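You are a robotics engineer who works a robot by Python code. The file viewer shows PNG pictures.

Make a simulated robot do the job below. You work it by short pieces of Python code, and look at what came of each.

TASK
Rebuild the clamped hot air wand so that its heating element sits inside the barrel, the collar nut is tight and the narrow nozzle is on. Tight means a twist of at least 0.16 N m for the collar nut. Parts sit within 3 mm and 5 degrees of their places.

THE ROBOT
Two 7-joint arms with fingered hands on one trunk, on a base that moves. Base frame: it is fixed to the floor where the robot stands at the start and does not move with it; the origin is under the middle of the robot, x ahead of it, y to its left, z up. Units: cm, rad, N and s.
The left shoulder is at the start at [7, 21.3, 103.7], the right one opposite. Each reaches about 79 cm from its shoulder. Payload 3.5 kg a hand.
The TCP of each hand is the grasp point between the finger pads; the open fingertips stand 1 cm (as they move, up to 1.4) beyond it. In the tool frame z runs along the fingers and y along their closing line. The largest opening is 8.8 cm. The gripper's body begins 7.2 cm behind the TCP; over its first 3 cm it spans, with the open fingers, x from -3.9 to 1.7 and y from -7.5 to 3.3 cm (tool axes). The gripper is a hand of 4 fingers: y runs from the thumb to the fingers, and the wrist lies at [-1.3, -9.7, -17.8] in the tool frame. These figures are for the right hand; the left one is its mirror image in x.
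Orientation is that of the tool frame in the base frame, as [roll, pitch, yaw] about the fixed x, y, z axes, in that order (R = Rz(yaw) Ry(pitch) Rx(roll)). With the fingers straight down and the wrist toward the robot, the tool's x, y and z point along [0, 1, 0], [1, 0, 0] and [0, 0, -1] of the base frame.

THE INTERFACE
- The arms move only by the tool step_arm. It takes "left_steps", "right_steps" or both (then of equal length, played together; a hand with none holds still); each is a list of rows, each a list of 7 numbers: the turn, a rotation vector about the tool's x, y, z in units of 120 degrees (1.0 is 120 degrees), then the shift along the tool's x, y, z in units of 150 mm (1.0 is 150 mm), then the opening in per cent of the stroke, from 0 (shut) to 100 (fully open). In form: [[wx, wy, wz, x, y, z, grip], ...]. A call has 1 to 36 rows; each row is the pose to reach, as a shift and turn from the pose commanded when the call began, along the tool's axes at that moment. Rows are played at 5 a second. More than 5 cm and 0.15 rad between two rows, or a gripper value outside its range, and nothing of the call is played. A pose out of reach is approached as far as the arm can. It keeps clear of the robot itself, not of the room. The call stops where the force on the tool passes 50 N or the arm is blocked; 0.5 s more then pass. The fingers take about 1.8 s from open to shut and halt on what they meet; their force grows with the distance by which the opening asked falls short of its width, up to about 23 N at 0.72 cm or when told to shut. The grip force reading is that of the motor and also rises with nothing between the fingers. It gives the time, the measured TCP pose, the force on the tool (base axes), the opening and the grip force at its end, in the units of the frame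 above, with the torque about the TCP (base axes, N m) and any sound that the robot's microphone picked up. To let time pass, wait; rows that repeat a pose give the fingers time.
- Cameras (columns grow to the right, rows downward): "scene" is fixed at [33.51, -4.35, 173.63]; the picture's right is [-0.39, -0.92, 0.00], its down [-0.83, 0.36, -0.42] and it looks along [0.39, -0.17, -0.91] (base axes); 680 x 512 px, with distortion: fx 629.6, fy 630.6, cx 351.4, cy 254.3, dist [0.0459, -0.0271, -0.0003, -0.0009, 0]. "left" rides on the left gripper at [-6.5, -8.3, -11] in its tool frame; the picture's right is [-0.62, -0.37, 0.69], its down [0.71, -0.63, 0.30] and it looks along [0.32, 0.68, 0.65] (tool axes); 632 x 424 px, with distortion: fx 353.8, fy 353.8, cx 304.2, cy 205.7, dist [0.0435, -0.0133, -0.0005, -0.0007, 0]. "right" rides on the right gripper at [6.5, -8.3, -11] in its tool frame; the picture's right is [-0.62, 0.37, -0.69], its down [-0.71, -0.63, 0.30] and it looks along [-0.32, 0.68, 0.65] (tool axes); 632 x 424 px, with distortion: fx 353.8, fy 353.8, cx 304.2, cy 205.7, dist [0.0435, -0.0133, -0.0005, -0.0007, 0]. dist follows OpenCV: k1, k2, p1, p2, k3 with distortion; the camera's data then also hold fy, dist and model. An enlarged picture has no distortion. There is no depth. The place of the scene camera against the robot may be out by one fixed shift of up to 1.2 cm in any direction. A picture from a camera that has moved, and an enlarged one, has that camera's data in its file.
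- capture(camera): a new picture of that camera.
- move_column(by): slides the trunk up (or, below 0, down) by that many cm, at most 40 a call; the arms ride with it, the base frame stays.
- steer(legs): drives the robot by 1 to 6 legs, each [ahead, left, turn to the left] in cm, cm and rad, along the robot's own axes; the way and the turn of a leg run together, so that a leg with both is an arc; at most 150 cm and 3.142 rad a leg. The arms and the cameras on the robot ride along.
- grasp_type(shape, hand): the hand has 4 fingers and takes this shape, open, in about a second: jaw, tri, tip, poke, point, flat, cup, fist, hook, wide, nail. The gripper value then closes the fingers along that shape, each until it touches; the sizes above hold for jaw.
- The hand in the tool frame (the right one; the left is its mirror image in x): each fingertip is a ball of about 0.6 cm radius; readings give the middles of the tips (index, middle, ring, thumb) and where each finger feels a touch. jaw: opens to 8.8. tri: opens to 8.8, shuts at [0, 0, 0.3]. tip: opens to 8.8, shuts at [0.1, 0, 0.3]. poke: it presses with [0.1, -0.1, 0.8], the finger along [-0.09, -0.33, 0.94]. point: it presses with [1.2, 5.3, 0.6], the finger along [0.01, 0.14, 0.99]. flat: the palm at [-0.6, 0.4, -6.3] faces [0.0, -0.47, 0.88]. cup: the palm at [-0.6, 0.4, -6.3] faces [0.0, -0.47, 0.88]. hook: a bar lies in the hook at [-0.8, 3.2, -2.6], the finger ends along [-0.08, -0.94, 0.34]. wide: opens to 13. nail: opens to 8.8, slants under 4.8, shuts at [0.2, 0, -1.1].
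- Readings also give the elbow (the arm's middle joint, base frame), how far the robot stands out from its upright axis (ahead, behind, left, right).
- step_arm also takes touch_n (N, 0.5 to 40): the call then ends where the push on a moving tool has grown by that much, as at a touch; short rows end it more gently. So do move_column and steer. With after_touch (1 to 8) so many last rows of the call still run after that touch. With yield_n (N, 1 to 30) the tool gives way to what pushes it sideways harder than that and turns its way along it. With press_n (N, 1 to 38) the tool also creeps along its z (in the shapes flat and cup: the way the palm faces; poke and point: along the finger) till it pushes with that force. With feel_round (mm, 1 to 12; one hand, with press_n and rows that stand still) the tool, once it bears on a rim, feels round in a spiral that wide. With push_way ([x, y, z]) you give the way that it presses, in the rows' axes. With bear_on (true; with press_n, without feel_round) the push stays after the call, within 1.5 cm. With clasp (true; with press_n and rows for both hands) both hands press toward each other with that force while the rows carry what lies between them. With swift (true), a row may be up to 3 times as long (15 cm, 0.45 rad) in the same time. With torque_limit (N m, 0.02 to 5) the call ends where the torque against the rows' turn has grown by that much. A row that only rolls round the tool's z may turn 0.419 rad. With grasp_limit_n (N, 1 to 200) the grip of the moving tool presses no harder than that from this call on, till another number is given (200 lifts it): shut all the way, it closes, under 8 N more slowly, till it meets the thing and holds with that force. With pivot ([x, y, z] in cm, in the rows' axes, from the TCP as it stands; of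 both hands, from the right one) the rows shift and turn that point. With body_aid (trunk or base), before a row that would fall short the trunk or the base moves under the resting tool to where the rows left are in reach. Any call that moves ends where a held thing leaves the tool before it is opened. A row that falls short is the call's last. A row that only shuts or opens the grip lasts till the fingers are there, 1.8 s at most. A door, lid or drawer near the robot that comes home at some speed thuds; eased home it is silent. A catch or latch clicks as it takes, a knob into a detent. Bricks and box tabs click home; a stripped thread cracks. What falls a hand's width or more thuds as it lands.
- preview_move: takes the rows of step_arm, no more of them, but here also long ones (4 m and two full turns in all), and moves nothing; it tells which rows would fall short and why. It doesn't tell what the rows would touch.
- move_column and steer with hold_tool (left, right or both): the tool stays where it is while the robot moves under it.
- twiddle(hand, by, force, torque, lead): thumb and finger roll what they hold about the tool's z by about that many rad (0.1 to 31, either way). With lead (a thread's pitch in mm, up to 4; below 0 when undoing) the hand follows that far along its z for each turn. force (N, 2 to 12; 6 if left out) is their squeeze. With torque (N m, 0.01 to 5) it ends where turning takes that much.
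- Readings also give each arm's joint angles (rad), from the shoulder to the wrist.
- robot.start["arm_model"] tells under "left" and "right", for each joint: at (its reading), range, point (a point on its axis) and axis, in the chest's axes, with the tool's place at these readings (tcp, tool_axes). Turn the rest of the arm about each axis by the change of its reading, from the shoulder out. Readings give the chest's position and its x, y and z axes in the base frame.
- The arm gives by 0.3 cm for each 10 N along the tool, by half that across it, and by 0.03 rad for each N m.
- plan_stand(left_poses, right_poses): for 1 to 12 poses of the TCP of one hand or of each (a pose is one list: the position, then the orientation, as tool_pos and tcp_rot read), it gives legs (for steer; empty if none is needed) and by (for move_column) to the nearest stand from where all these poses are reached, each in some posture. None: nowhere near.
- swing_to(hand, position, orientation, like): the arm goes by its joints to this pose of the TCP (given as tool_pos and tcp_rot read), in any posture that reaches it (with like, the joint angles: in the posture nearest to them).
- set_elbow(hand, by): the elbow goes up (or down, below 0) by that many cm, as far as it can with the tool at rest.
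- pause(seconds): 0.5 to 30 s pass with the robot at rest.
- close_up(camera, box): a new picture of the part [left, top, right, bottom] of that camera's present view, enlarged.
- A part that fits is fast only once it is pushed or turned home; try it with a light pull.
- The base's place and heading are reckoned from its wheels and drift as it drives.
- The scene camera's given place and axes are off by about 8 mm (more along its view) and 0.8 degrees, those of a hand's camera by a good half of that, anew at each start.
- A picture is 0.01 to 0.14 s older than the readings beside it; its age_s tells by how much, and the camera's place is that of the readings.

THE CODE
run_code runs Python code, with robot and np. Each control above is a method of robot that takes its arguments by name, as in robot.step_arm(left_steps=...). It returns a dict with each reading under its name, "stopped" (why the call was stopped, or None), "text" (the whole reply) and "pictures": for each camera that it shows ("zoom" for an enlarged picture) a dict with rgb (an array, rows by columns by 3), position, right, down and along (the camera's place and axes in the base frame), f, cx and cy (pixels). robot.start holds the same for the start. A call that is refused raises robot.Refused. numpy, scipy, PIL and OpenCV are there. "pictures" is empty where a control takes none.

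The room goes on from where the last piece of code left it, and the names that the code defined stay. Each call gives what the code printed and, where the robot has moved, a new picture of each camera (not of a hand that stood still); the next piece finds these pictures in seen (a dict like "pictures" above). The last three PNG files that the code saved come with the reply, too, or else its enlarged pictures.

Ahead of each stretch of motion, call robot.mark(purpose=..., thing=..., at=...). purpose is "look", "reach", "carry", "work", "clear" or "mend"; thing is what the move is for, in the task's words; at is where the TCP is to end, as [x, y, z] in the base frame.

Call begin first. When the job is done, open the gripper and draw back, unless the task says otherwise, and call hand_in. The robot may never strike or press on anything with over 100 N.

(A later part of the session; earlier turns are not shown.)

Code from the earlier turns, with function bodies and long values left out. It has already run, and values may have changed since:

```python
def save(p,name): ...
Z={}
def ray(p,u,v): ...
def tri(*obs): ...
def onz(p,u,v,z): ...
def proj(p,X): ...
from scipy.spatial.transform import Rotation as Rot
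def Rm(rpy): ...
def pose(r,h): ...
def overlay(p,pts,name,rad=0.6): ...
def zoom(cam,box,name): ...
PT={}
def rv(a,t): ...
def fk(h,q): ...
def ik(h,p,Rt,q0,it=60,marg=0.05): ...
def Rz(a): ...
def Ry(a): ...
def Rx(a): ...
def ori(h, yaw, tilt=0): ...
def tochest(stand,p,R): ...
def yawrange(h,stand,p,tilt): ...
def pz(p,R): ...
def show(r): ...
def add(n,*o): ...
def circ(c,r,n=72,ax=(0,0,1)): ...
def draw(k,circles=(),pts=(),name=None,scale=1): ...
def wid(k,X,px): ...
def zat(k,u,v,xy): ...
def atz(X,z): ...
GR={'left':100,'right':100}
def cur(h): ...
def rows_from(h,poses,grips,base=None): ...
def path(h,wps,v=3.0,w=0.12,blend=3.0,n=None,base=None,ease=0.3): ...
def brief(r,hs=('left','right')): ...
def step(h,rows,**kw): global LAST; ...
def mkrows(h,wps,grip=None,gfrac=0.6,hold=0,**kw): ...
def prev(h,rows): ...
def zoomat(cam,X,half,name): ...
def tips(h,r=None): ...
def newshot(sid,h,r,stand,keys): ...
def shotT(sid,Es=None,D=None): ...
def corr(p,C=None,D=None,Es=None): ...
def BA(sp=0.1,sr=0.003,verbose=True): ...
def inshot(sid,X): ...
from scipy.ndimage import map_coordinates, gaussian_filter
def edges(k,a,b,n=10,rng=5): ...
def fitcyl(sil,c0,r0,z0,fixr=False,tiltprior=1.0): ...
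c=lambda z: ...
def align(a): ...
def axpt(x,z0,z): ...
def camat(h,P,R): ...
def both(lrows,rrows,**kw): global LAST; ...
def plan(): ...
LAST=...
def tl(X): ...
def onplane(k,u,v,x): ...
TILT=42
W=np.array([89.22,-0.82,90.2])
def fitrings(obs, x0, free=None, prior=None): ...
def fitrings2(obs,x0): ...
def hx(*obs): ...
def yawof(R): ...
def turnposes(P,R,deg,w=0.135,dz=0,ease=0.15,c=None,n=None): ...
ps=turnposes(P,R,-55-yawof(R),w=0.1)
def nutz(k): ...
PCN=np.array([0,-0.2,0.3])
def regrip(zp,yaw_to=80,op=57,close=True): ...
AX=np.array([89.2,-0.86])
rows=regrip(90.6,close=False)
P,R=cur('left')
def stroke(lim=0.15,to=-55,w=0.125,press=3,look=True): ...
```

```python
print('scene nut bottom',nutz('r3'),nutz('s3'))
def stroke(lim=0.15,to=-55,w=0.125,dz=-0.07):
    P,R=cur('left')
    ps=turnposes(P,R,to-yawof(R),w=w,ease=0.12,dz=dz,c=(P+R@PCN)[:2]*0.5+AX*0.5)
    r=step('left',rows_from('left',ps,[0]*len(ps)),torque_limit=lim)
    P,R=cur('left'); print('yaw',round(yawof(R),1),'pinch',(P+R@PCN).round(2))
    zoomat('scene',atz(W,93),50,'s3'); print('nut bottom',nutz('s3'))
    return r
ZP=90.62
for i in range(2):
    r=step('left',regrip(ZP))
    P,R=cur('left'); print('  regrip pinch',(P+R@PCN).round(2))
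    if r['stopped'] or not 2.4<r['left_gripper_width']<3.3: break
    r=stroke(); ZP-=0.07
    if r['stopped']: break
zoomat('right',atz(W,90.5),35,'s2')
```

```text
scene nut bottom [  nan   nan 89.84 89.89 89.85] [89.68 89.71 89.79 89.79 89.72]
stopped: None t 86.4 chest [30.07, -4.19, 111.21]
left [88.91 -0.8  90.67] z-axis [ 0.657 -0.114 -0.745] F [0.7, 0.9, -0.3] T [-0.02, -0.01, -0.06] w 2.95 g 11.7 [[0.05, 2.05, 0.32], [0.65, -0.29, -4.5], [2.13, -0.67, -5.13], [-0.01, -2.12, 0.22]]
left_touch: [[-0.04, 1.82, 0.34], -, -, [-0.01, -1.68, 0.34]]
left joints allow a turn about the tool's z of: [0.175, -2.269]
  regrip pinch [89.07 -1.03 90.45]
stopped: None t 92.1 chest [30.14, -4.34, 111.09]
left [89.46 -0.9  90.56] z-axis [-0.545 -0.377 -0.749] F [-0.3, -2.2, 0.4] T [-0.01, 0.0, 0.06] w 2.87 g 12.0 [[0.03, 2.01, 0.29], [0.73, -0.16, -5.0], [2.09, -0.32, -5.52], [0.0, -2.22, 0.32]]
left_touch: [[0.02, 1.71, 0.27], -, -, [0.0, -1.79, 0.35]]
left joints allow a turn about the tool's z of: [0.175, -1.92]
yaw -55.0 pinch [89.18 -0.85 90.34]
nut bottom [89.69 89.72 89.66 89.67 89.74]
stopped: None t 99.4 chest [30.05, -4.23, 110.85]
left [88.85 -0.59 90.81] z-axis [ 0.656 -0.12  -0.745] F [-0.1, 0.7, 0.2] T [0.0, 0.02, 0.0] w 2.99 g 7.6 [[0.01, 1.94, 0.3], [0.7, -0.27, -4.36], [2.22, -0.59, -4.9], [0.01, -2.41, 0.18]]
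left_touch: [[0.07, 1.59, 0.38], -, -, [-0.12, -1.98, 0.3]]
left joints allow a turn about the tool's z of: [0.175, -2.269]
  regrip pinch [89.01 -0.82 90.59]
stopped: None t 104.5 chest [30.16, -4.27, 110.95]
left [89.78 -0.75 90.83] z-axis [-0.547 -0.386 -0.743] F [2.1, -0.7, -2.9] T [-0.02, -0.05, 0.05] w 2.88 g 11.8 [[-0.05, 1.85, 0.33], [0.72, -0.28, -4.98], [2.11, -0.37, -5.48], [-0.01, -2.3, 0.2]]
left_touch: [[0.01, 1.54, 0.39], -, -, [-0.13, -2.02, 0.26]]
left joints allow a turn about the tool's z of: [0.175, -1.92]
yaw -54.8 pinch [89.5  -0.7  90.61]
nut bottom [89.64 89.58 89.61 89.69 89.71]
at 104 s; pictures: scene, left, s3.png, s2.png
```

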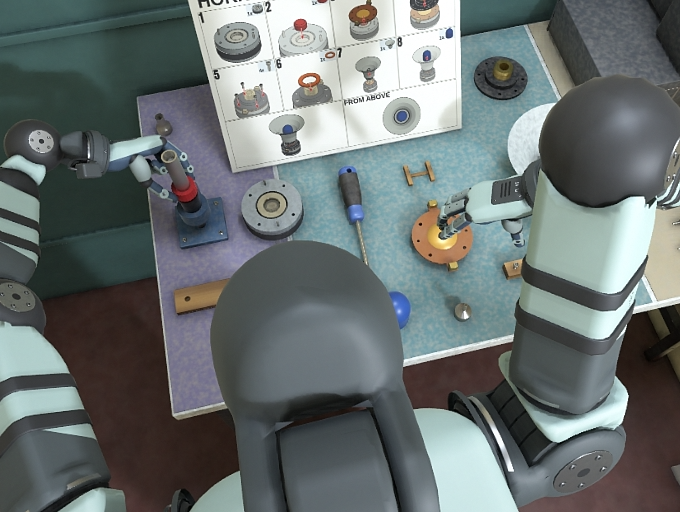

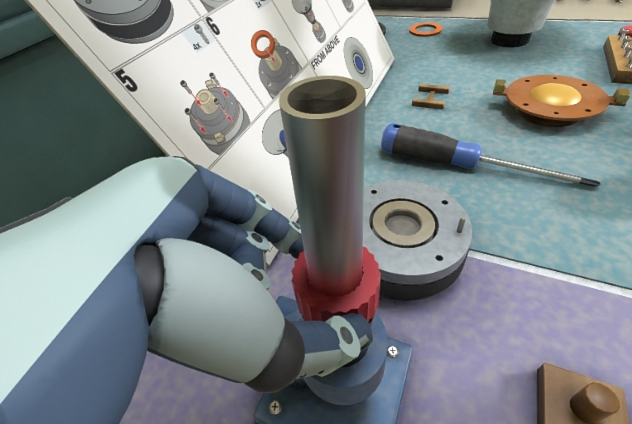

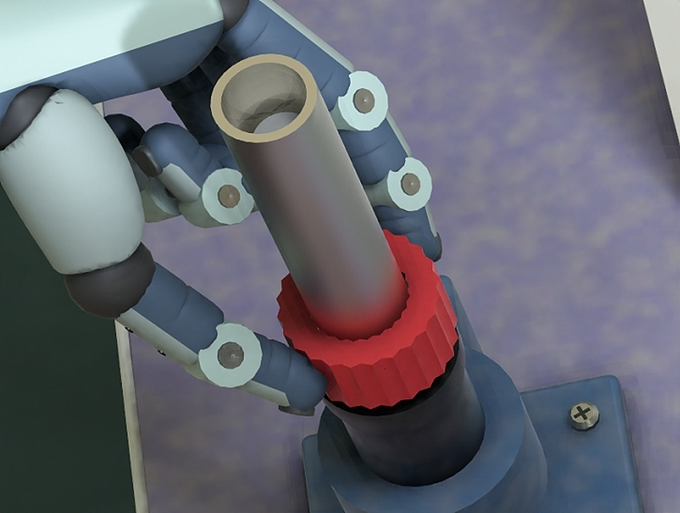

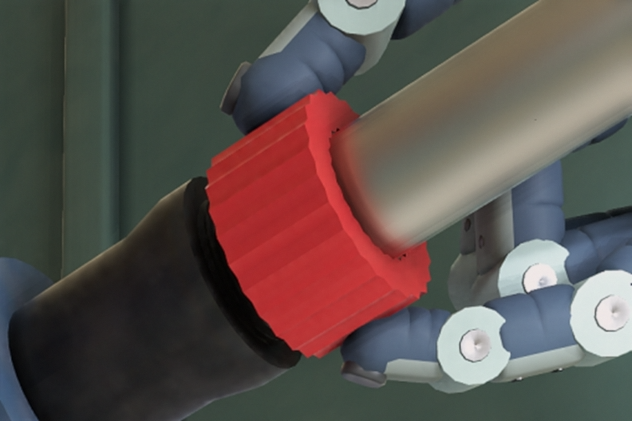

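```python
cur_meas=lambda h: pose(LAST,h)
P,R=cur_meas('left'); CMD={'left':(P-[0.15,0.1,0.07],R)}
def cur(h): return CMD[h] if CMD.get(h) is not None else pose(LAST,h)
def step(h,rows,**kw):
    global LAST
    P0,R0=cur(h)
    r=robot.step_arm(**{h+'_steps':rows},**kw); LAST=r; GR[h]=rows[-1][6]; brief(r,(h,))
    Pm,Rm_=pose(r,h)
    if r['stopped'] or 'press_n' in kw: CMD[h]=(Pm,Rm_)
    else:
        a=np.array(rows[-1]); Pc=P0+R0@a[3:6]*15; Rc=R0@Rot.from_rotvec(a[:3]*np.radians(120)).as_matrix()
        CMD[h]=(Pc+0.3*(Pm-Pc),Rot.from_rotvec(0.5*Rot.from_matrix(Rm_@Rc.T).as_rotvec()).as_matrix()@Rc)
    return r
def stroke(lim=0.15,to=-55,w=0.125,dz=-0.055):
    P,R=cur('left')
    ps=turnposes(P,R,to-yawof(R),w=w,ease=0.12,dz=dz,c=AX)
    r=step('left',rows_from('left',ps,[0]*len(ps)),torque_limit=lim)
    P,R=cur_meas('left'); print('yaw',round(yawof(R),1),'pinch',(P+R@PCN).round(2))
    zoomat('scene',atz(W,93),50,'s3'); print('nut bottom',nutz('s3'))
    return r
ZP=90.47
def cycles(n):
    global ZP
    for i in range(n):
        r=step('left',regrip(ZP))
        P,R=cur_meas('left'); print('  regrip pinch',(P+R@PCN).round(2))
        if r['stopped'] or not 2.4<r['left_gripper_width']<3.3: break
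        r=stroke(); ZP-=0.055
        if r['stopped'] or r['left_ft_torque'][2]>0.13: break
    zoomat('right',atz(W,90.5),35,'s2')
cycles(2)
```

```text
stopped: None t 111.8 chest [30.05, -4.28, 111.09]
left [88.97 -0.68 90.69] z-axis [ 0.659 -0.117 -0.743] F [-1.0, -0.7, 0.8] T [-0.06, 0.01, 0.01] w 2.91 g 12.3 [[0.04, 1.95, 0.33], [0.7, -0.32, -4.44], [2.13, -0.55, -4.92], [0.01, -2.28, 0.33]]
left_touch: [[-0.04, 1.66, 0.3], -, -, [0.05, -1.87, 0.26]]
left joints allow a turn about the tool's z of: [0.175, -2.269]
  regrip pinch [89.13 -0.91 90.47]
stopped: None t 116.9 chest [30.1, -4.23, 111.09]
left [89.48 -0.79 90.69] z-axis [-0.544 -0.381 -0.748] F [1.3, -1.4, 2.7] T [0.01, 0.01, 0.0] w 2.82 g 11.9 [[-0.09, 1.94, 0.31], [0.68, -0.21, -4.94], [2.07, -0.4, -5.51], [-0.18, -2.32, 0.23]]
left_touch: [[-0.11, 1.56, 0.29], -, -, [-0.15, -1.96, 0.26]]
left joints allow a turn about the tool's z of: [0.175, -1.92]
yaw -55.0 pinch [89.2  -0.74 90.47]
nut bottom [89.56 89.51 89.57 89.65 89.63]
stopped: None t 124.2 chest [30.07, -4.27, 111.06]
left [89.02 -0.71 90.71] z-axis [ 0.66  -0.121 -0.742] F [0.0, 0.5, -0.4] T [0.01, -0.01, -0.06] w 3.08 g 11.8 [[0.06, 2.06, 0.27], [0.67, -0.32, -4.48], [2.17, -0.68, -4.97], [-0.03, -2.34, 0.2]]
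left_touch: [[0.01, 1.69, 0.3], -, -, [0.07, -1.93, 0.3]]
left joints allow a turn about the tool's z of: [0.175, -2.269]
  regrip pinch [89.18 -0.94 90.49]
stopped: None t 129.7 chest [30.07, -4.23, 111.06]
left [89.48 -0.77 90.54] z-axis [-0.549 -0.379 -0.745] F [-2.0, -2.9, 1.2] T [-0.02, -0.02, 0.06] w 2.86 g 12.2 [[0.01, 1.93, 0.31], [0.69, -0.18, -4.81], [2.07, -0.35, -5.45], [-0.11, -2.33, 0.33]]
left_touch: [[-0.02, 1.58, 0.29], -, -, [-0.09, -1.89, 0.27]]
left joints allow a turn about the tool's z of: [0.175, -1.92]
yaw -54.9 pinch [89.2  -0.72 90.32]
nut bottom [89.51 89.57 89.52 89.49 89.57]
at 130 s; pictures: scene, s3.png, s2.png
```

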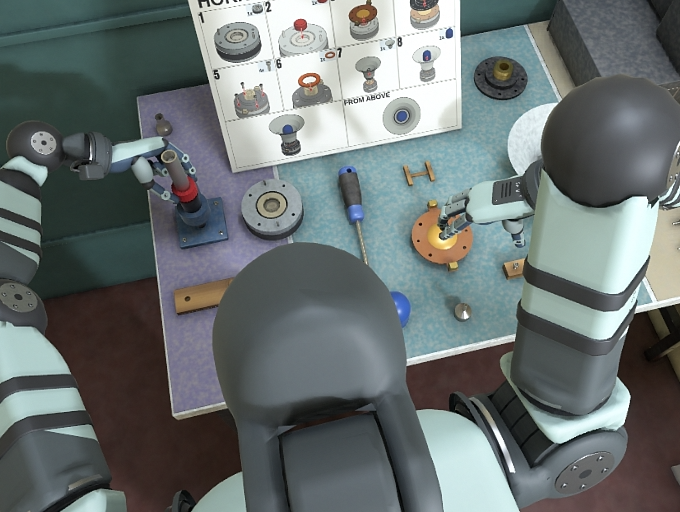

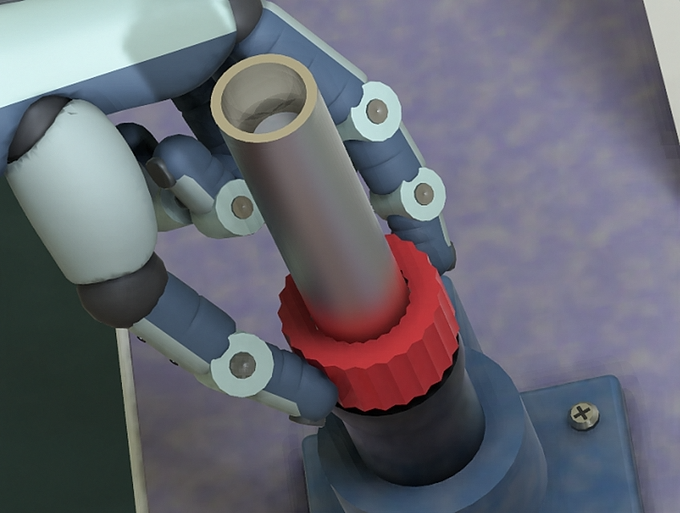

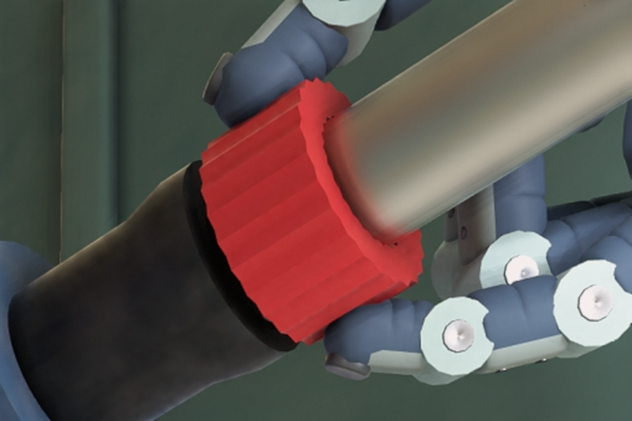

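```python
def cycles(n,w=0.1):
    global ZP
    for i in range(n):
        r=step('left',regrip(ZP))
        P,R=cur_meas('left'); print('  regrip pinch',(P+R@PCN).round(2))
        if r['stopped'] or not 2.4<r['left_gripper_width']<3.3: break
        r=stroke(w=w); ZP-=0.055
        if r['stopped'] or r['left_ft_torque'][2]>0.13: break
    zoomat('right',atz(W,90.5),35,'s2')
cycles(2)
```

```text
stopped: None t 136.9 chest [30.16, -4.26, 111.09]
left [89.24 -0.67 90.55] z-axis [ 0.657 -0.117 -0.745] F [2.7, -0.8, -0.1] T [0.01, -0.02, -0.02] w 3.03 g 11.5 [[0.01, 1.93, 0.31], [0.67, -0.29, -4.41], [2.1, -0.65, -5.01], [-0.1, -2.35, 0.23]]
left_touch: [[0.1, 1.58, 0.18], -, -, [-0.09, -1.84, 0.26]]
left joints allow a turn about the tool's z of: [0.175, -2.269]
  regrip pinch [89.4  -0.9  90.33]
stopped: None t 143.7 chest [30.03, -4.24, 111.1]
left [89.22 -0.94 90.51] z-axis [-0.546 -0.382 -0.746] F [-4.7, -1.6, 2.0] T [-0.01, 0.02, 0.03] w 2.85 g 12.3 [[-0.15, 1.91, 0.23], [0.61, -0.2, -4.87], [2.13, -0.36, -5.51], [-0.16, -2.23, 0.25]]
left_touch: [[-0.11, 1.64, 0.25], -, -, [-0.01, -1.93, 0.18]]
left joints allow a turn about the tool's z of: [0.175, -1.92]
yaw -55.2 pinch [88.94 -0.89 90.29]
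nut bottom [89.5  89.46 89.42 89.5  89.56]
stopped: None t 151.6 chest [30.08, -4.29, 111.08]
left [89.09 -0.62 90.51] z-axis [ 0.656 -0.116 -0.746] F [1.6, -0.1, 0.0] T [-0.01, 0.01, -0.04] w 2.81 g 12.6 [[0.04, 1.84, 0.26], [0.65, -0.25, -4.38], [2.05, -0.6, -4.96], [0.02, -2.3, 0.19]]
left_touch: [[0.0, 1.51, 0.3], -, -, [-0.02, -1.99, 0.23]]
left joints allow a turn about the tool's z of: [0.175, -2.269]
  regrip pinch [89.25 -0.85 90.29]
stopped: None t 158.1 chest [30.04, -4.23, 111.08]
left [89.45 -0.77 90.55] z-axis [-0.546 -0.382 -0.745] F [-1.9, -2.2, 1.4] T [0.03, -0.01, 0.05] w 2.77 g 11.7 [[0.04, 1.84, 0.26], [0.67, -0.17, -4.93], [2.08, -0.43, -5.47], [0.02, -2.3, 0.19]]
left_touch: [[-0.03, 1.49, 0.29], -, -, [-0.04, -1.91, 0.26]]
left joints allow a turn about the tool's z of: [0.175, -1.92]
yaw -54.7 pinch [89.17 -0.72 90.33]
nut bottom [89.44 89.39 89.36 89.45 89.51]
at 158 s; pictures: scene, s3.png, s2.png
```

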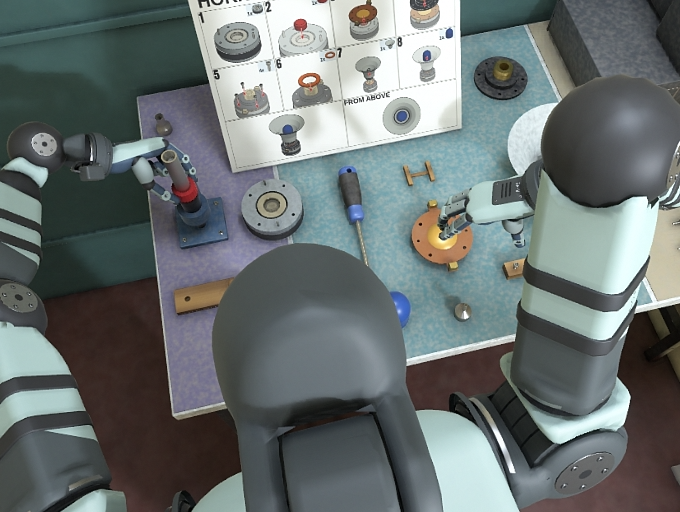

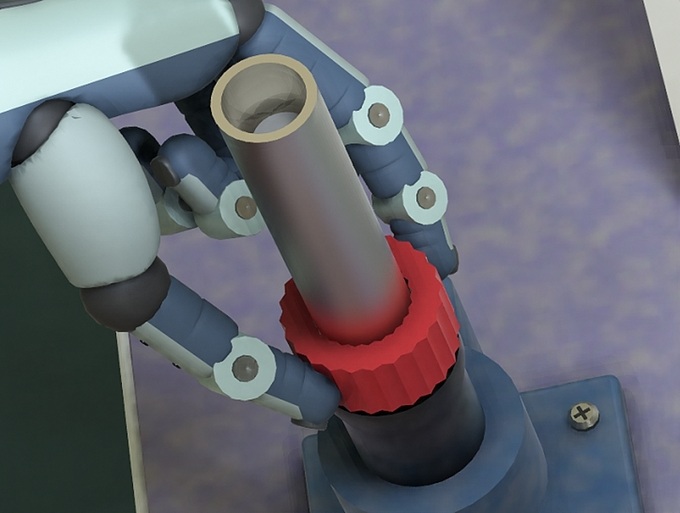

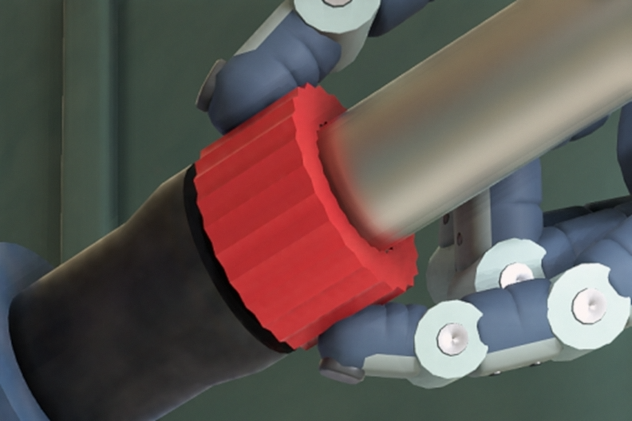

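```python
cycles(1,w=0.08)
```

```text
stopped: None t 165.5 chest [30.0, -4.35, 111.18]
left [89.   -0.63 90.38] z-axis [ 0.656 -0.12  -0.745] F [1.4, -0.4, -0.4] T [0.0, 0.0, 0.04] w 3.09 g 11.8 [[-0.08, 1.99, 0.31], [0.66, -0.28, -4.47], [2.1, -0.62, -5.08], [-0.13, -2.27, 0.2]]
left_touch: [[-0.13, 1.64, 0.3], -, -, [-0.03, -1.9, 0.13]]
left joints allow a turn about the tool's z of: [0.175, -2.269]
  regrip pinch [89.16 -0.86 90.16]
stopped: None t 172.8 chest [30.03, -4.21, 111.13]
left [89.3  -0.82 90.3 ] z-axis [-0.546 -0.379 -0.747] F [-3.5, -2.5, 0.5] T [0.0, 0.01, 0.01] w 2.9 g 11.9 [[-0.01, 1.8, 0.32], [0.66, -0.13, -4.9], [2.14, -0.37, -5.42], [0.04, -2.32, 0.16]]
left_touch: [[0.04, 1.55, 0.28], -, -, [0.03, -1.92, 0.3]]
left joints allow a turn about the tool's z of: [0.175, -1.92]
yaw -55.1 pinch [89.02 -0.77 90.08]
nut bottom [89.3  89.39 89.4  89.34 89.36]
at 173 s; pictures: scene, s3.png, s2.png
```

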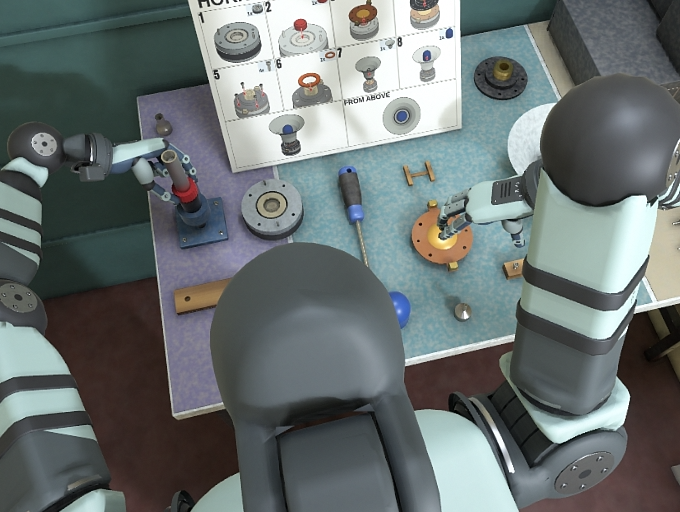

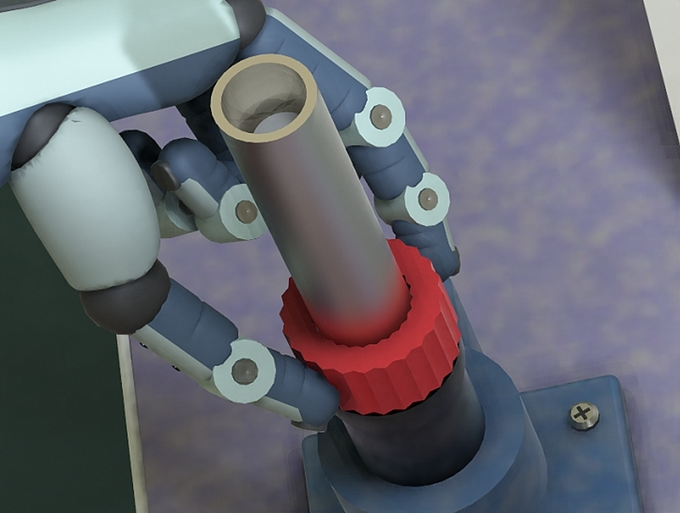

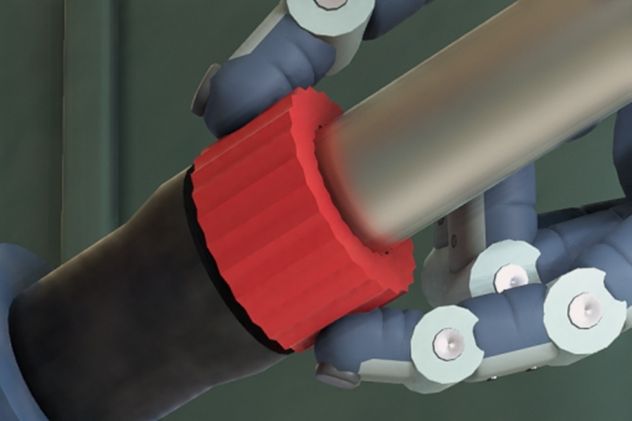

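```python
ZP=90.15
cycles(1,w=0.09)
```

```text
stopped: None t 180.0 chest [30.08, -4.21, 111.23]
left [89.31 -0.62 90.5 ] z-axis [ 0.659 -0.114 -0.743] F [0.4, 0.4, 0.3] T [0.02, 0.04, -0.02] w 2.97 g 11.6 [[-0.01, 1.8, 0.32], [0.67, -0.29, -4.51], [2.1, -0.55, -5.0], [-0.03, -2.2, 0.43]]
left_touch: [[-0.06, 1.64, 0.34], -, -, [0.06, -1.89, 0.18]]
left joints allow a turn about the tool's z of: [0.175, -2.269]
  regrip pinch [89.47 -0.85 90.28]
stopped: None t 186.4 chest [29.96, -4.08, 111.27]
left [89.24 -1.08 90.42] z-axis [-0.551 -0.386 -0.74 ] F [-4.8, -2.1, 2.7] T [0.01, 0.01, 0.05] w 2.68 g 12.2 [[-0.03, 1.85, 0.37], [0.7, -0.26, -4.94], [2.15, -0.38, -5.52], [-0.03, -2.2, 0.43]]
left_touch: [[0.17, 1.44, 0.22], -, -, [0.15, -1.95, 0.18]]
left joints allow a turn about the tool's z of: [0.175, -1.92]
yaw -55.0 pinch [88.96 -1.03 90.2 ]
nut bottom [89.33 89.33 89.26 89.31 89.38]
at 186 s; pictures: scene, s3.png, s2.png
```

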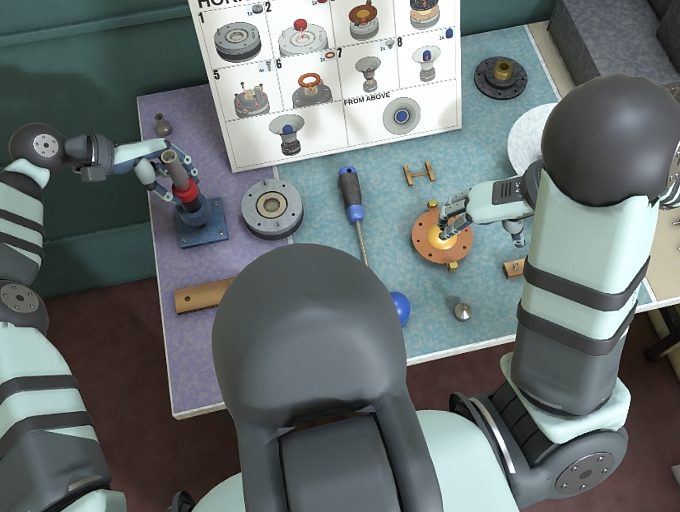

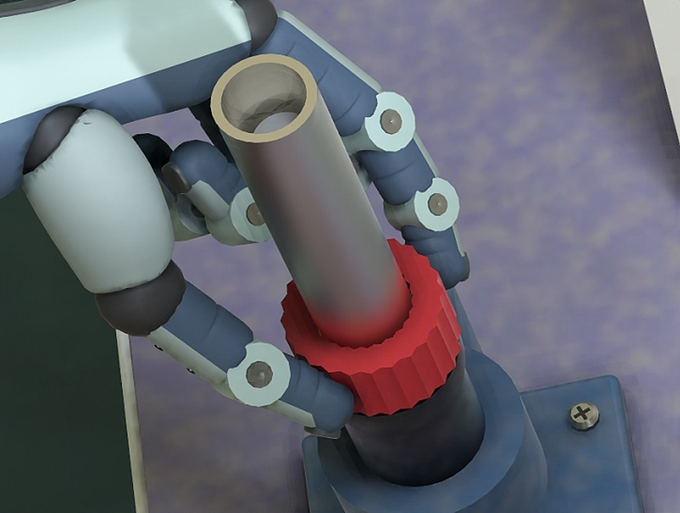

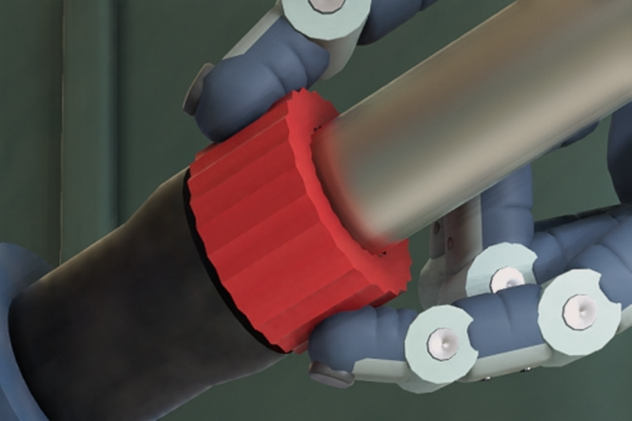

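```python
ZP=90.08
cycles(1,w=0.08)
```

```text
stopped: None t 194.0 chest [30.08, -4.28, 111.19]
left [89.03 -0.74 90.35] z-axis [ 0.66  -0.115 -0.742] F [1.6, 0.2, 1.2] T [0.04, -0.03, 0.02] w 2.93 g 12.0 [[-0.01, 2.03, 0.31], [0.69, -0.35, -4.43], [2.12, -0.6, -4.96], [-0.02, -2.14, 0.25]]
left_touch: [[0.02, 1.66, 0.32], -, -, [0.02, -1.8, 0.2]]
left joints allow a turn about the tool's z of: [0.0, -2.269]
  regrip pinch [89.19 -0.97 90.13]
stopped: None t 202.0 chest [30.07, -4.19, 111.14]
left [89.51 -0.85 90.29] z-axis [-0.546 -0.383 -0.745] F [-2.2, -1.7, 2.4] T [-0.02, 0.01, 0.03] w 2.67 g 11.8 [[-0.06, 1.95, 0.24], [0.68, -0.22, -4.92], [2.09, -0.42, -5.72], [-0.12, -2.23, 0.27]]
left_touch: [[-0.05, 1.64, 0.36], -, -, [-0.14, -1.94, 0.36]]
left joints allow a turn about the tool's z of: [0.175, -1.92]
yaw -55.1 pinch [89.23 -0.8  90.07]
nut bottom [89.27 89.23 89.2  89.28 89.35]
at 202 s; pictures: scene, s3.png, s2.png
```

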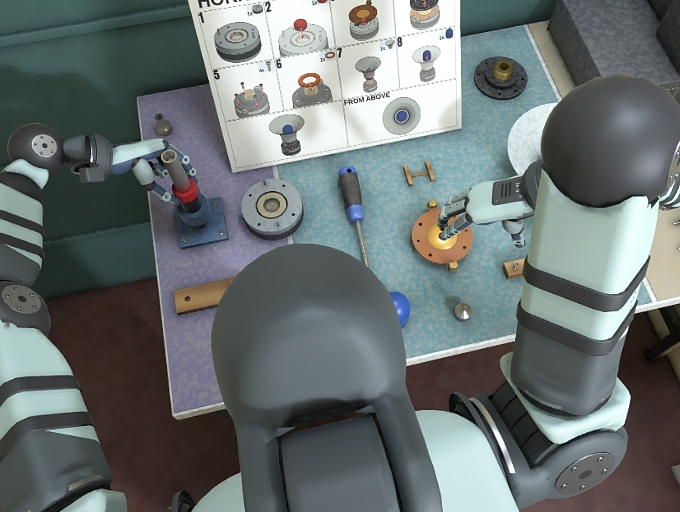

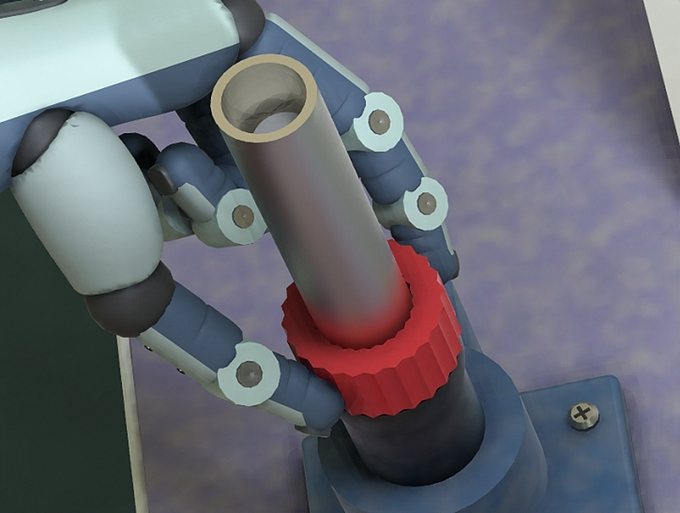

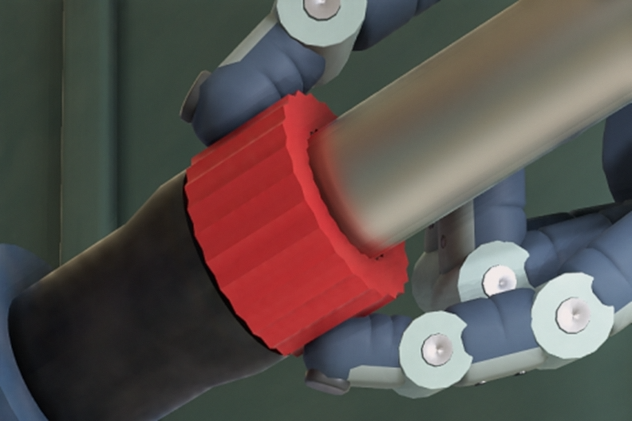

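```python
ZP=90.03
cycles(1,w=0.08)
```

```text
stopped: None t 209.7 chest [30.06, -4.3, 111.11]
left [88.92 -0.8  90.24] z-axis [ 0.658 -0.119 -0.744] F [0.4, 0.7, 0.7] T [0.03, 0.01, -0.03] w 2.92 g 11.9 [[-0.06, 1.95, 0.24], [0.79, -0.22, -4.5], [2.13, -0.62, -4.99], [0.01, -2.43, 0.19]]
left_touch: [[0.0, 1.62, 0.35], -, -, [-0.01, -1.98, 0.33]]
left joints allow a turn about the tool's z of: [0.175, -2.269]
  regrip pinch [89.08 -1.03 90.02]
stopped: stopped in row 21 (left hand): the torque grew by the amount asked; the commanded pose is now the measured one t 215.8 chest [30.11, -4.19, 111.07]
left [89.46 -0.59 90.14] z-axis [-0.006 -0.666 -0.746] F [1.5, -2.0, 0.6] T [0.01, -0.01, 0.17] w 2.9 g 11.7 [[-0.04, 1.77, 0.3], [0.73, -0.2, -5.07], [2.09, -0.38, -5.56], [-0.14, -2.3, 0.32]]
left_touch: [[-0.04, 1.5, 0.25], -, -, [-0.19, -1.92, 0.32]]
left joints allow a turn about the tool's z of: [1.396, -2.443]
stopped in row 21 (left hand): the torque grew by the amount asked; the commanded pose is now the measured one
yaw -0.9 pinch [89.26 -0.79 89.92]
nut bottom [  nan   nan   nan 90.02 89.21]
at 216 s; pictures: scene, left, s3.png, s2.png
```

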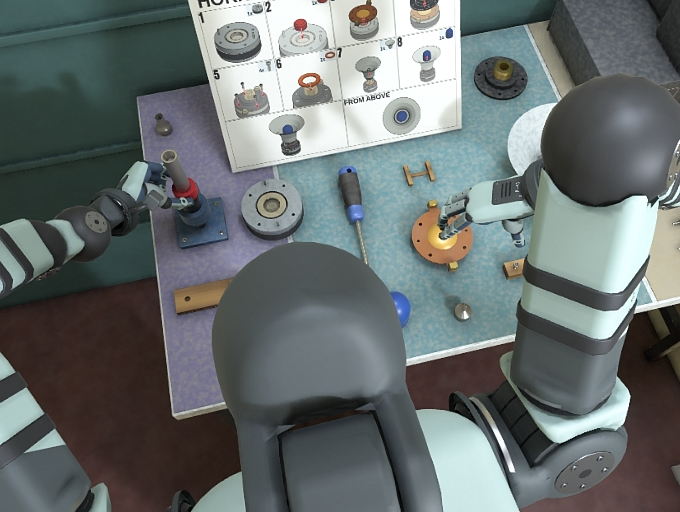

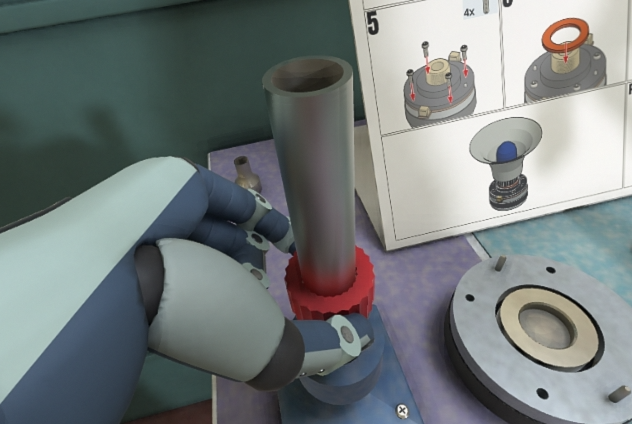

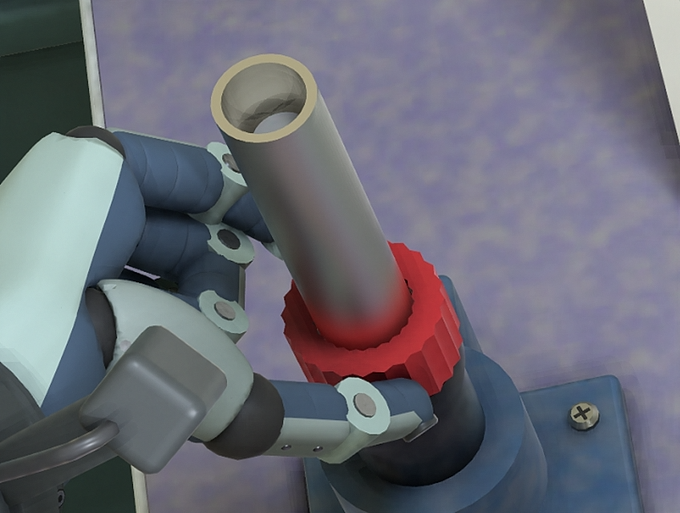

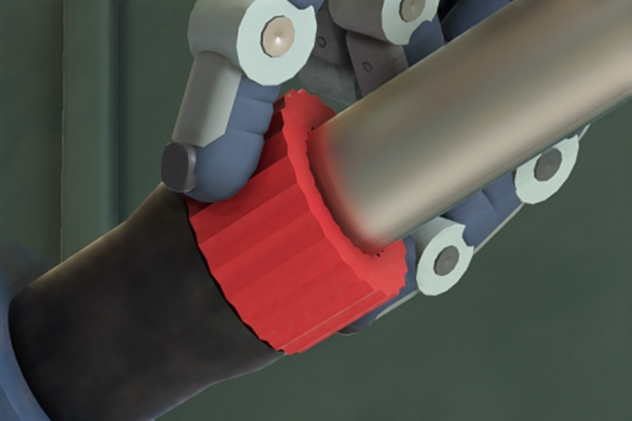

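```python
def tq(n=12):
    v=[]
    for i in range(n):
        c=robot.capture(camera='scene')
        if 'left_ft_torque' not in c: return c.keys()
        v.append(c['left_ft_torque']+c['left_wrist_force'])
    v=np.array(v); return v.mean(0).round(3),v.std(0).round(3),c['time_s']
print(tq())
```

```text
dict_keys(['stopped', 'text', 'taken', 'pictures'])
at 216 s; pictures: none, as the robot has not moved
```

```python
P,R=cur('left')
ps=turnposes(P,R,-25,n=20,ease=0.02,c=AX)
r=step('left',rows_from('left',ps,[0]*len(ps)),torque_limit=0.08,grasp_limit_n=16)
P,R=cur_meas('left'); print('yaw',round(yawof(R),1),'pinch',(P+R@PCN).round(2))
def axis_torque(r):
    P,R=pose(r,'left'); d=(np.r_[AX,P[2]]-P)/100; F=np.array(r['left_wrist_force']); return r['left_ft_torque'][2]-np.cross(d,F)[2]
print('torque about the wand axis',axis_torque(r))
zoomat('scene',atz(W,93),50,'s4'); zoomat('right',atz(W,90.5),35,'s5')
```

```text
stopped: stopped in row 4 (left hand): the torque grew by the amount asked; the commanded pose is now the measured one t 217.0 chest [30.09, -4.16, 111.07]
left [89.46 -0.57 90.1 ] z-axis [-0.045 -0.662 -0.748] F [-1.3, -1.1, -0.3] T [0.02, 0.1, 0.21] w 2.84 g 16.0 [[-0.17, 1.8, 0.27], [0.73, -0.2, -5.07], [2.09, -0.38, -5.56], [-0.04, -2.32, 0.21]]
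left_touch: [[-0.23, 1.61, 0.27], -, -, [-0.1, -1.85, 0.26]]
left joints allow a turn about the tool's z of: [1.396, -2.443]
stopped in row 4 (left hand): the torque grew by the amount asked; the commanded pose is now the measured one
yaw -3.8 pinch [89.25 -0.76 89.88]
torque about the wand axis 0.2109100000000001
at 217 s; pictures: scene, s4.png, s5.png
```

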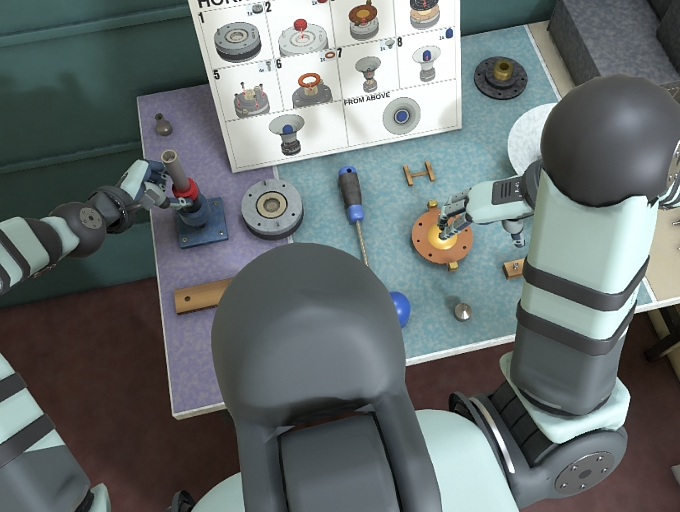

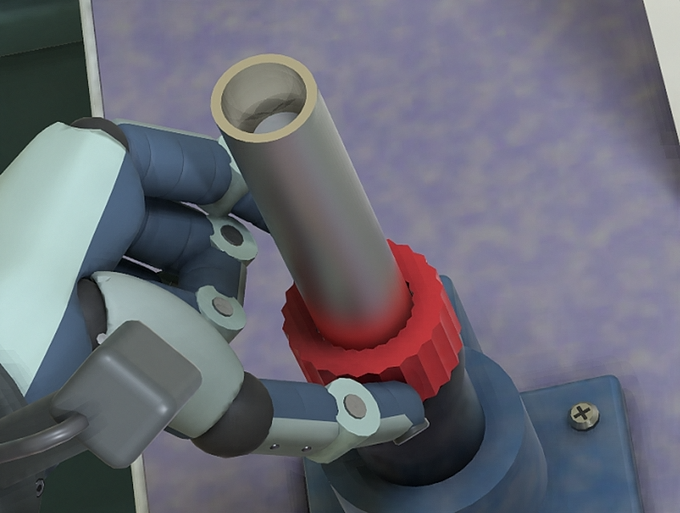

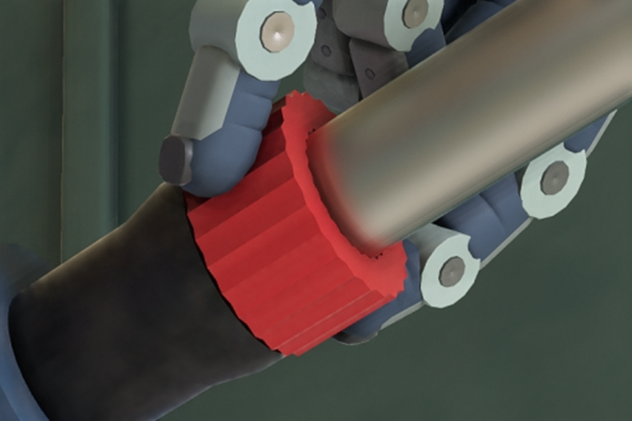

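```python
v=[]
for i in range(3):
    LAST=robot.pause(seconds=0.5); v.append(axis_torque(LAST)); print(LAST['left_ft_torque'],LAST['left_mean force'])
print(np.mean(v))
```

```text
[0.05, 0.04, 0.18] [-1.16, -0.9, 0.51]
[0.01, 0.05, 0.19] [-0.93, -0.51, -0.17]
[0.01, 0.03, 0.21] [-1.27, -0.59, -0.18]
0.19416333333333338
at 219 s; pictures: scene
```

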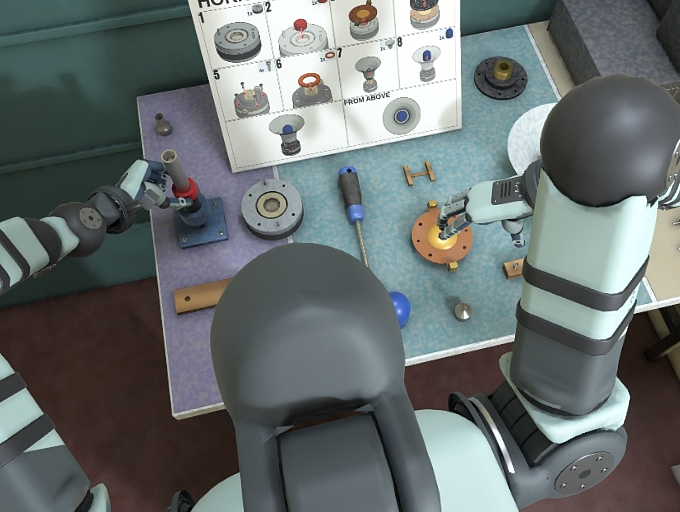

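```python
CMD['left']=None
P,R=cur('left')
ps=turnposes(P,R,-20,n=16,ease=0.02,c=AX)
r=step('left',rows_from('left',ps,[0]*len(ps)),torque_limit=0.09)
P,R=cur_meas('left'); print('yaw',round(yawof(R),1),'pinch',(P+R@PCN).round(2))
print('torque about the wand axis',axis_torque(r))
zoomat('scene',atz(W,93),50,'s6'); zoomat('right',atz(W,90.5),35,'s7')
```

```text
stopped: stopped in row 8 (left hand): the torque grew by the amount asked; the commanded pose is now the measured one t 222.0 chest [30.23, -4.26, 111.0]
left [89.44 -0.46 90.06] z-axis [-0.139 -0.647 -0.75 ] F [-0.1, -0.7, -0.3] T [-0.01, -0.03, 0.22] w 2.84 g 16.3 [[-0.15, 1.82, 0.2], [0.73, -0.2, -5.07], [2.09, -0.38, -5.56], [-0.2, -2.25, 0.23]]
left_touch: [[-0.17, 1.53, 0.26], -, -, [-0.27, -1.94, 0.21]]
left joints allow a turn about the tool's z of: [1.047, -2.269]
stopped in row 8 (left hand): the torque grew by the amount asked; the commanded pose is now the measured one
yaw -12.2 pinch [89.2  -0.61 89.83]
torque about the wand axis 0.21872000000000003
at 222 s; pictures: scene, left, s6.png, s7.png
```

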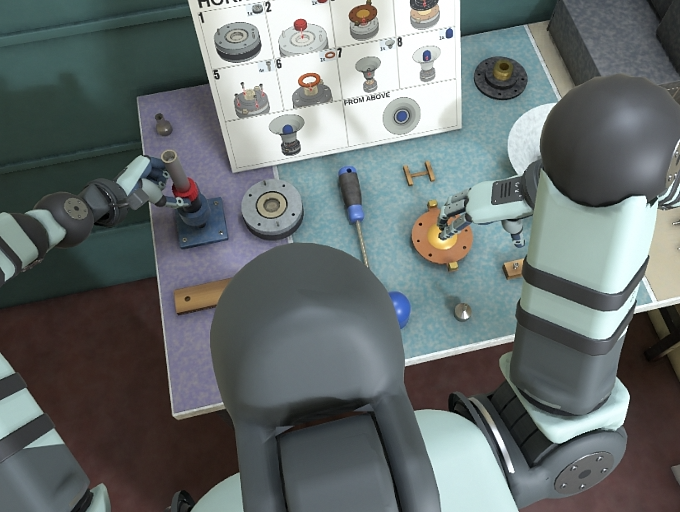

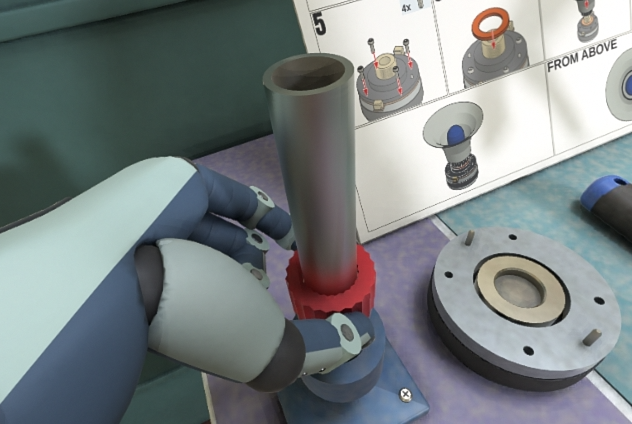

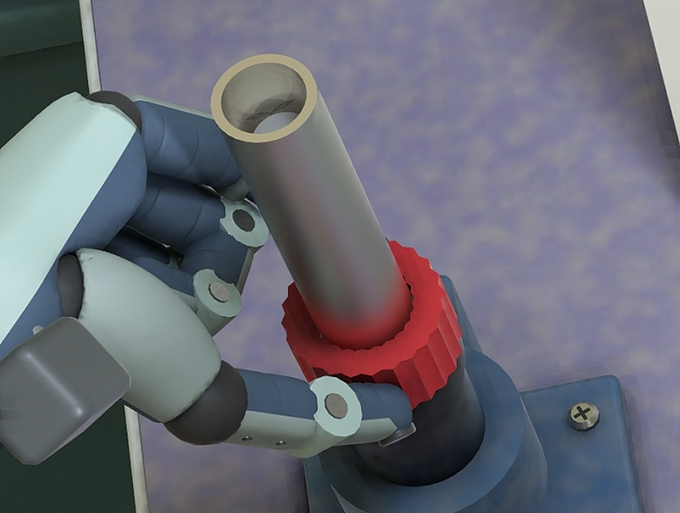

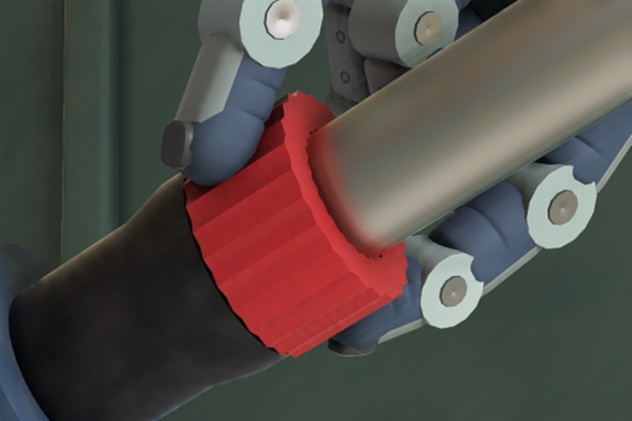

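```python
P,R=cur('left')
BT=np.array([89.2,-0.85,98.95])
for pk in ([84,12,100],[82,10,101],[83,11,103],[80,9,101]):
    for yaw in (-12,-30):
        p=camat('left',np.array(pk,float),ori('left',yaw,TILT)); print(pk,yaw,proj(p,BT).round(),proj(p,BT+[0,0,5]).round(),proj(p,BT-[0,0,9]).round())
NZ=inshot('R2',PT['noz']); print(NZ)
for yaw in (60,70,80):
    RR=ori('right',yaw)
    pr=robot.preview_move(right_steps=rows_from('right',[(atz(NZ,85),RR),(atz(NZ,79.5),RR),(atz(NZ,92),RR),([72,-18,104],ori('right',60)),(atz(W,103),ori('right',45)),(atz(W,98.5),ori('right',45))],[50]*6)); print(yaw,pr['text'].split('right fingertips')[0])
```

```text
[84, 12, 100] -12 [430. 126.] [444.  48.] [414. 220.]
[84, 12, 100] -30 [366. 117.] [368.  43.] [364. 207.]
[82, 10, 101] -12 [385. 138.] [390.  67.] [379. 225.]
[82, 10, 101] -30 [327. 135.] [322.  67.] [332. 220.]
[83, 11, 103] -12 [403. 162.] [411.  98.] [394. 241.]
[83, 11, 103] -30 [347. 155.] [345.  94.] [348. 232.]
[80, 9, 101] -12 [355. 132.] [355.  62.] [355. 217.]
[80, 9, 101] -30 [297. 135.] [287.  67.] [308. 218.]
[ 57.22355919 -33.59862215  82.5981882 ]
60 every row is in reach

70 every row is in reach

80 every row is in reach
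at 222 s; pictures: scene
```

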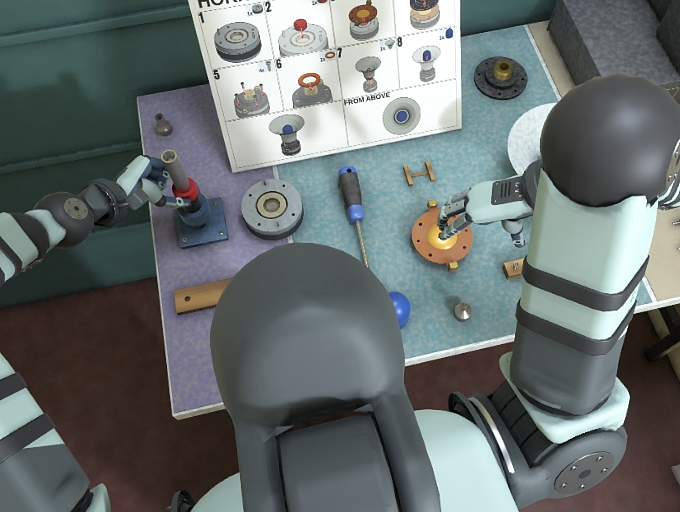

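```python
def both(lrows,rrows,**kw):
    global LAST
    r=robot.step_arm(left_steps=lrows,right_steps=rrows,**kw); LAST=r; GR['left']=lrows[-1][6]; GR['right']=rrows[-1][6]; brief(r); CMD['left']=CMD['right']=None; return r
RR=ori('right',65)
robot.mark(purpose='clear',thing='collar nut',at=[84,15,101])
step('left',[[0,0,0,0,0,0,60]]); CMD['left']=None
robot.mark(purpose='reach',thing='narrow nozzle',at=[NZ[0],NZ[1],79.6])
LAST=robot.grasp_type(shape='tri',hand='right'); GR['right']=100
P,R=cur('left')
lr=mkrows('left',[(P+[1.0,5,2.5],R),([84,15,101],R)],v=2.2,blend=2.5)
rr=mkrows('right',[(atz(NZ,90),RR),(atz(NZ,84.5),RR)],n=len(lr),grip=55,gfrac=0.8)
pr=robot.preview_move(left_steps=lr,right_steps=rr); print(len(lr),pr['text'])
if 'every row is in reach' in pr['text']:
    both(lr,rr)
    newshot('R3','right',LAST,1,[])
    zoomat('right',atz(NZ,81),80,'u1'); zoomat('scene',atz(NZ,82),45,'u2'); zoomat('left',atz(W,94),90,'u3')
```

```text
stopped: None t 223.6 chest [30.24, -4.25, 111.0]
left [89.45 -0.44 90.07] z-axis [-0.144 -0.646 -0.75 ] F [0.0, -0.7, -0.4] T [0.01, 0.04, 0.01] w 5.19 g 0.1 [[0.0, 3.16, 0.32], [0.65, -0.27, -4.05], [2.08, -0.57, -4.71], [0.0, -3.4, 0.17]]
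left_mean force: [-0.17, -0.05, -0.2]
right_mean force: [-0.15, -0.1, 0.03]
left joints allow a turn about the tool's z of: [1.047, -2.269]
14 every row is in reach
left fingertips at the last pose, as now bent (base frame): [[87.0, 14.0, 100.8], [84.4, 18.0, 103.5], [84.4, 19.6, 103.1], [80.6, 15.5, 100.9]]
right fingertips at the last pose, as now bent (base frame): [[58.7, -29.0, 84.3], [60.0, -29.5, 84.2], [58.9, -35.2, 88.7], [55.1, -38.3, 84.4]]
stopped: None t 228.2 chest [30.03, -4.15, 111.13]
left [ 83.84  14.69 100.97] z-axis [-0.144 -0.648 -0.748] F [0.2, 0.3, 0.3] T [0.0, -0.01, -0.02] w 5.19 g 0.1 [[0.0, 3.16, 0.32], [0.65, -0.27, -4.05], [2.08, -0.57, -4.71], [0.0, -3.4, 0.17]]
right [ 57.13 -33.76  84.47] z-axis [-0.003 -0.    -1.   ] F [0.9, 0.8, -0.2] T [0.05, 0.02, 0.01] w 4.99 g 0.0 [[0.77, 2.99, 0.43], [-0.75, 2.99, 0.34], [-2.11, -0.6, -4.66], [0.06, -3.04, 0.27]]
left joints allow a turn about the tool's z of: [1.222, -2.793]
right joints allow a turn about the tool's z of: [0.349, -1.745]
at 228 s; pictures: scene, right, left, u1.png, u2.png, u3.png
```

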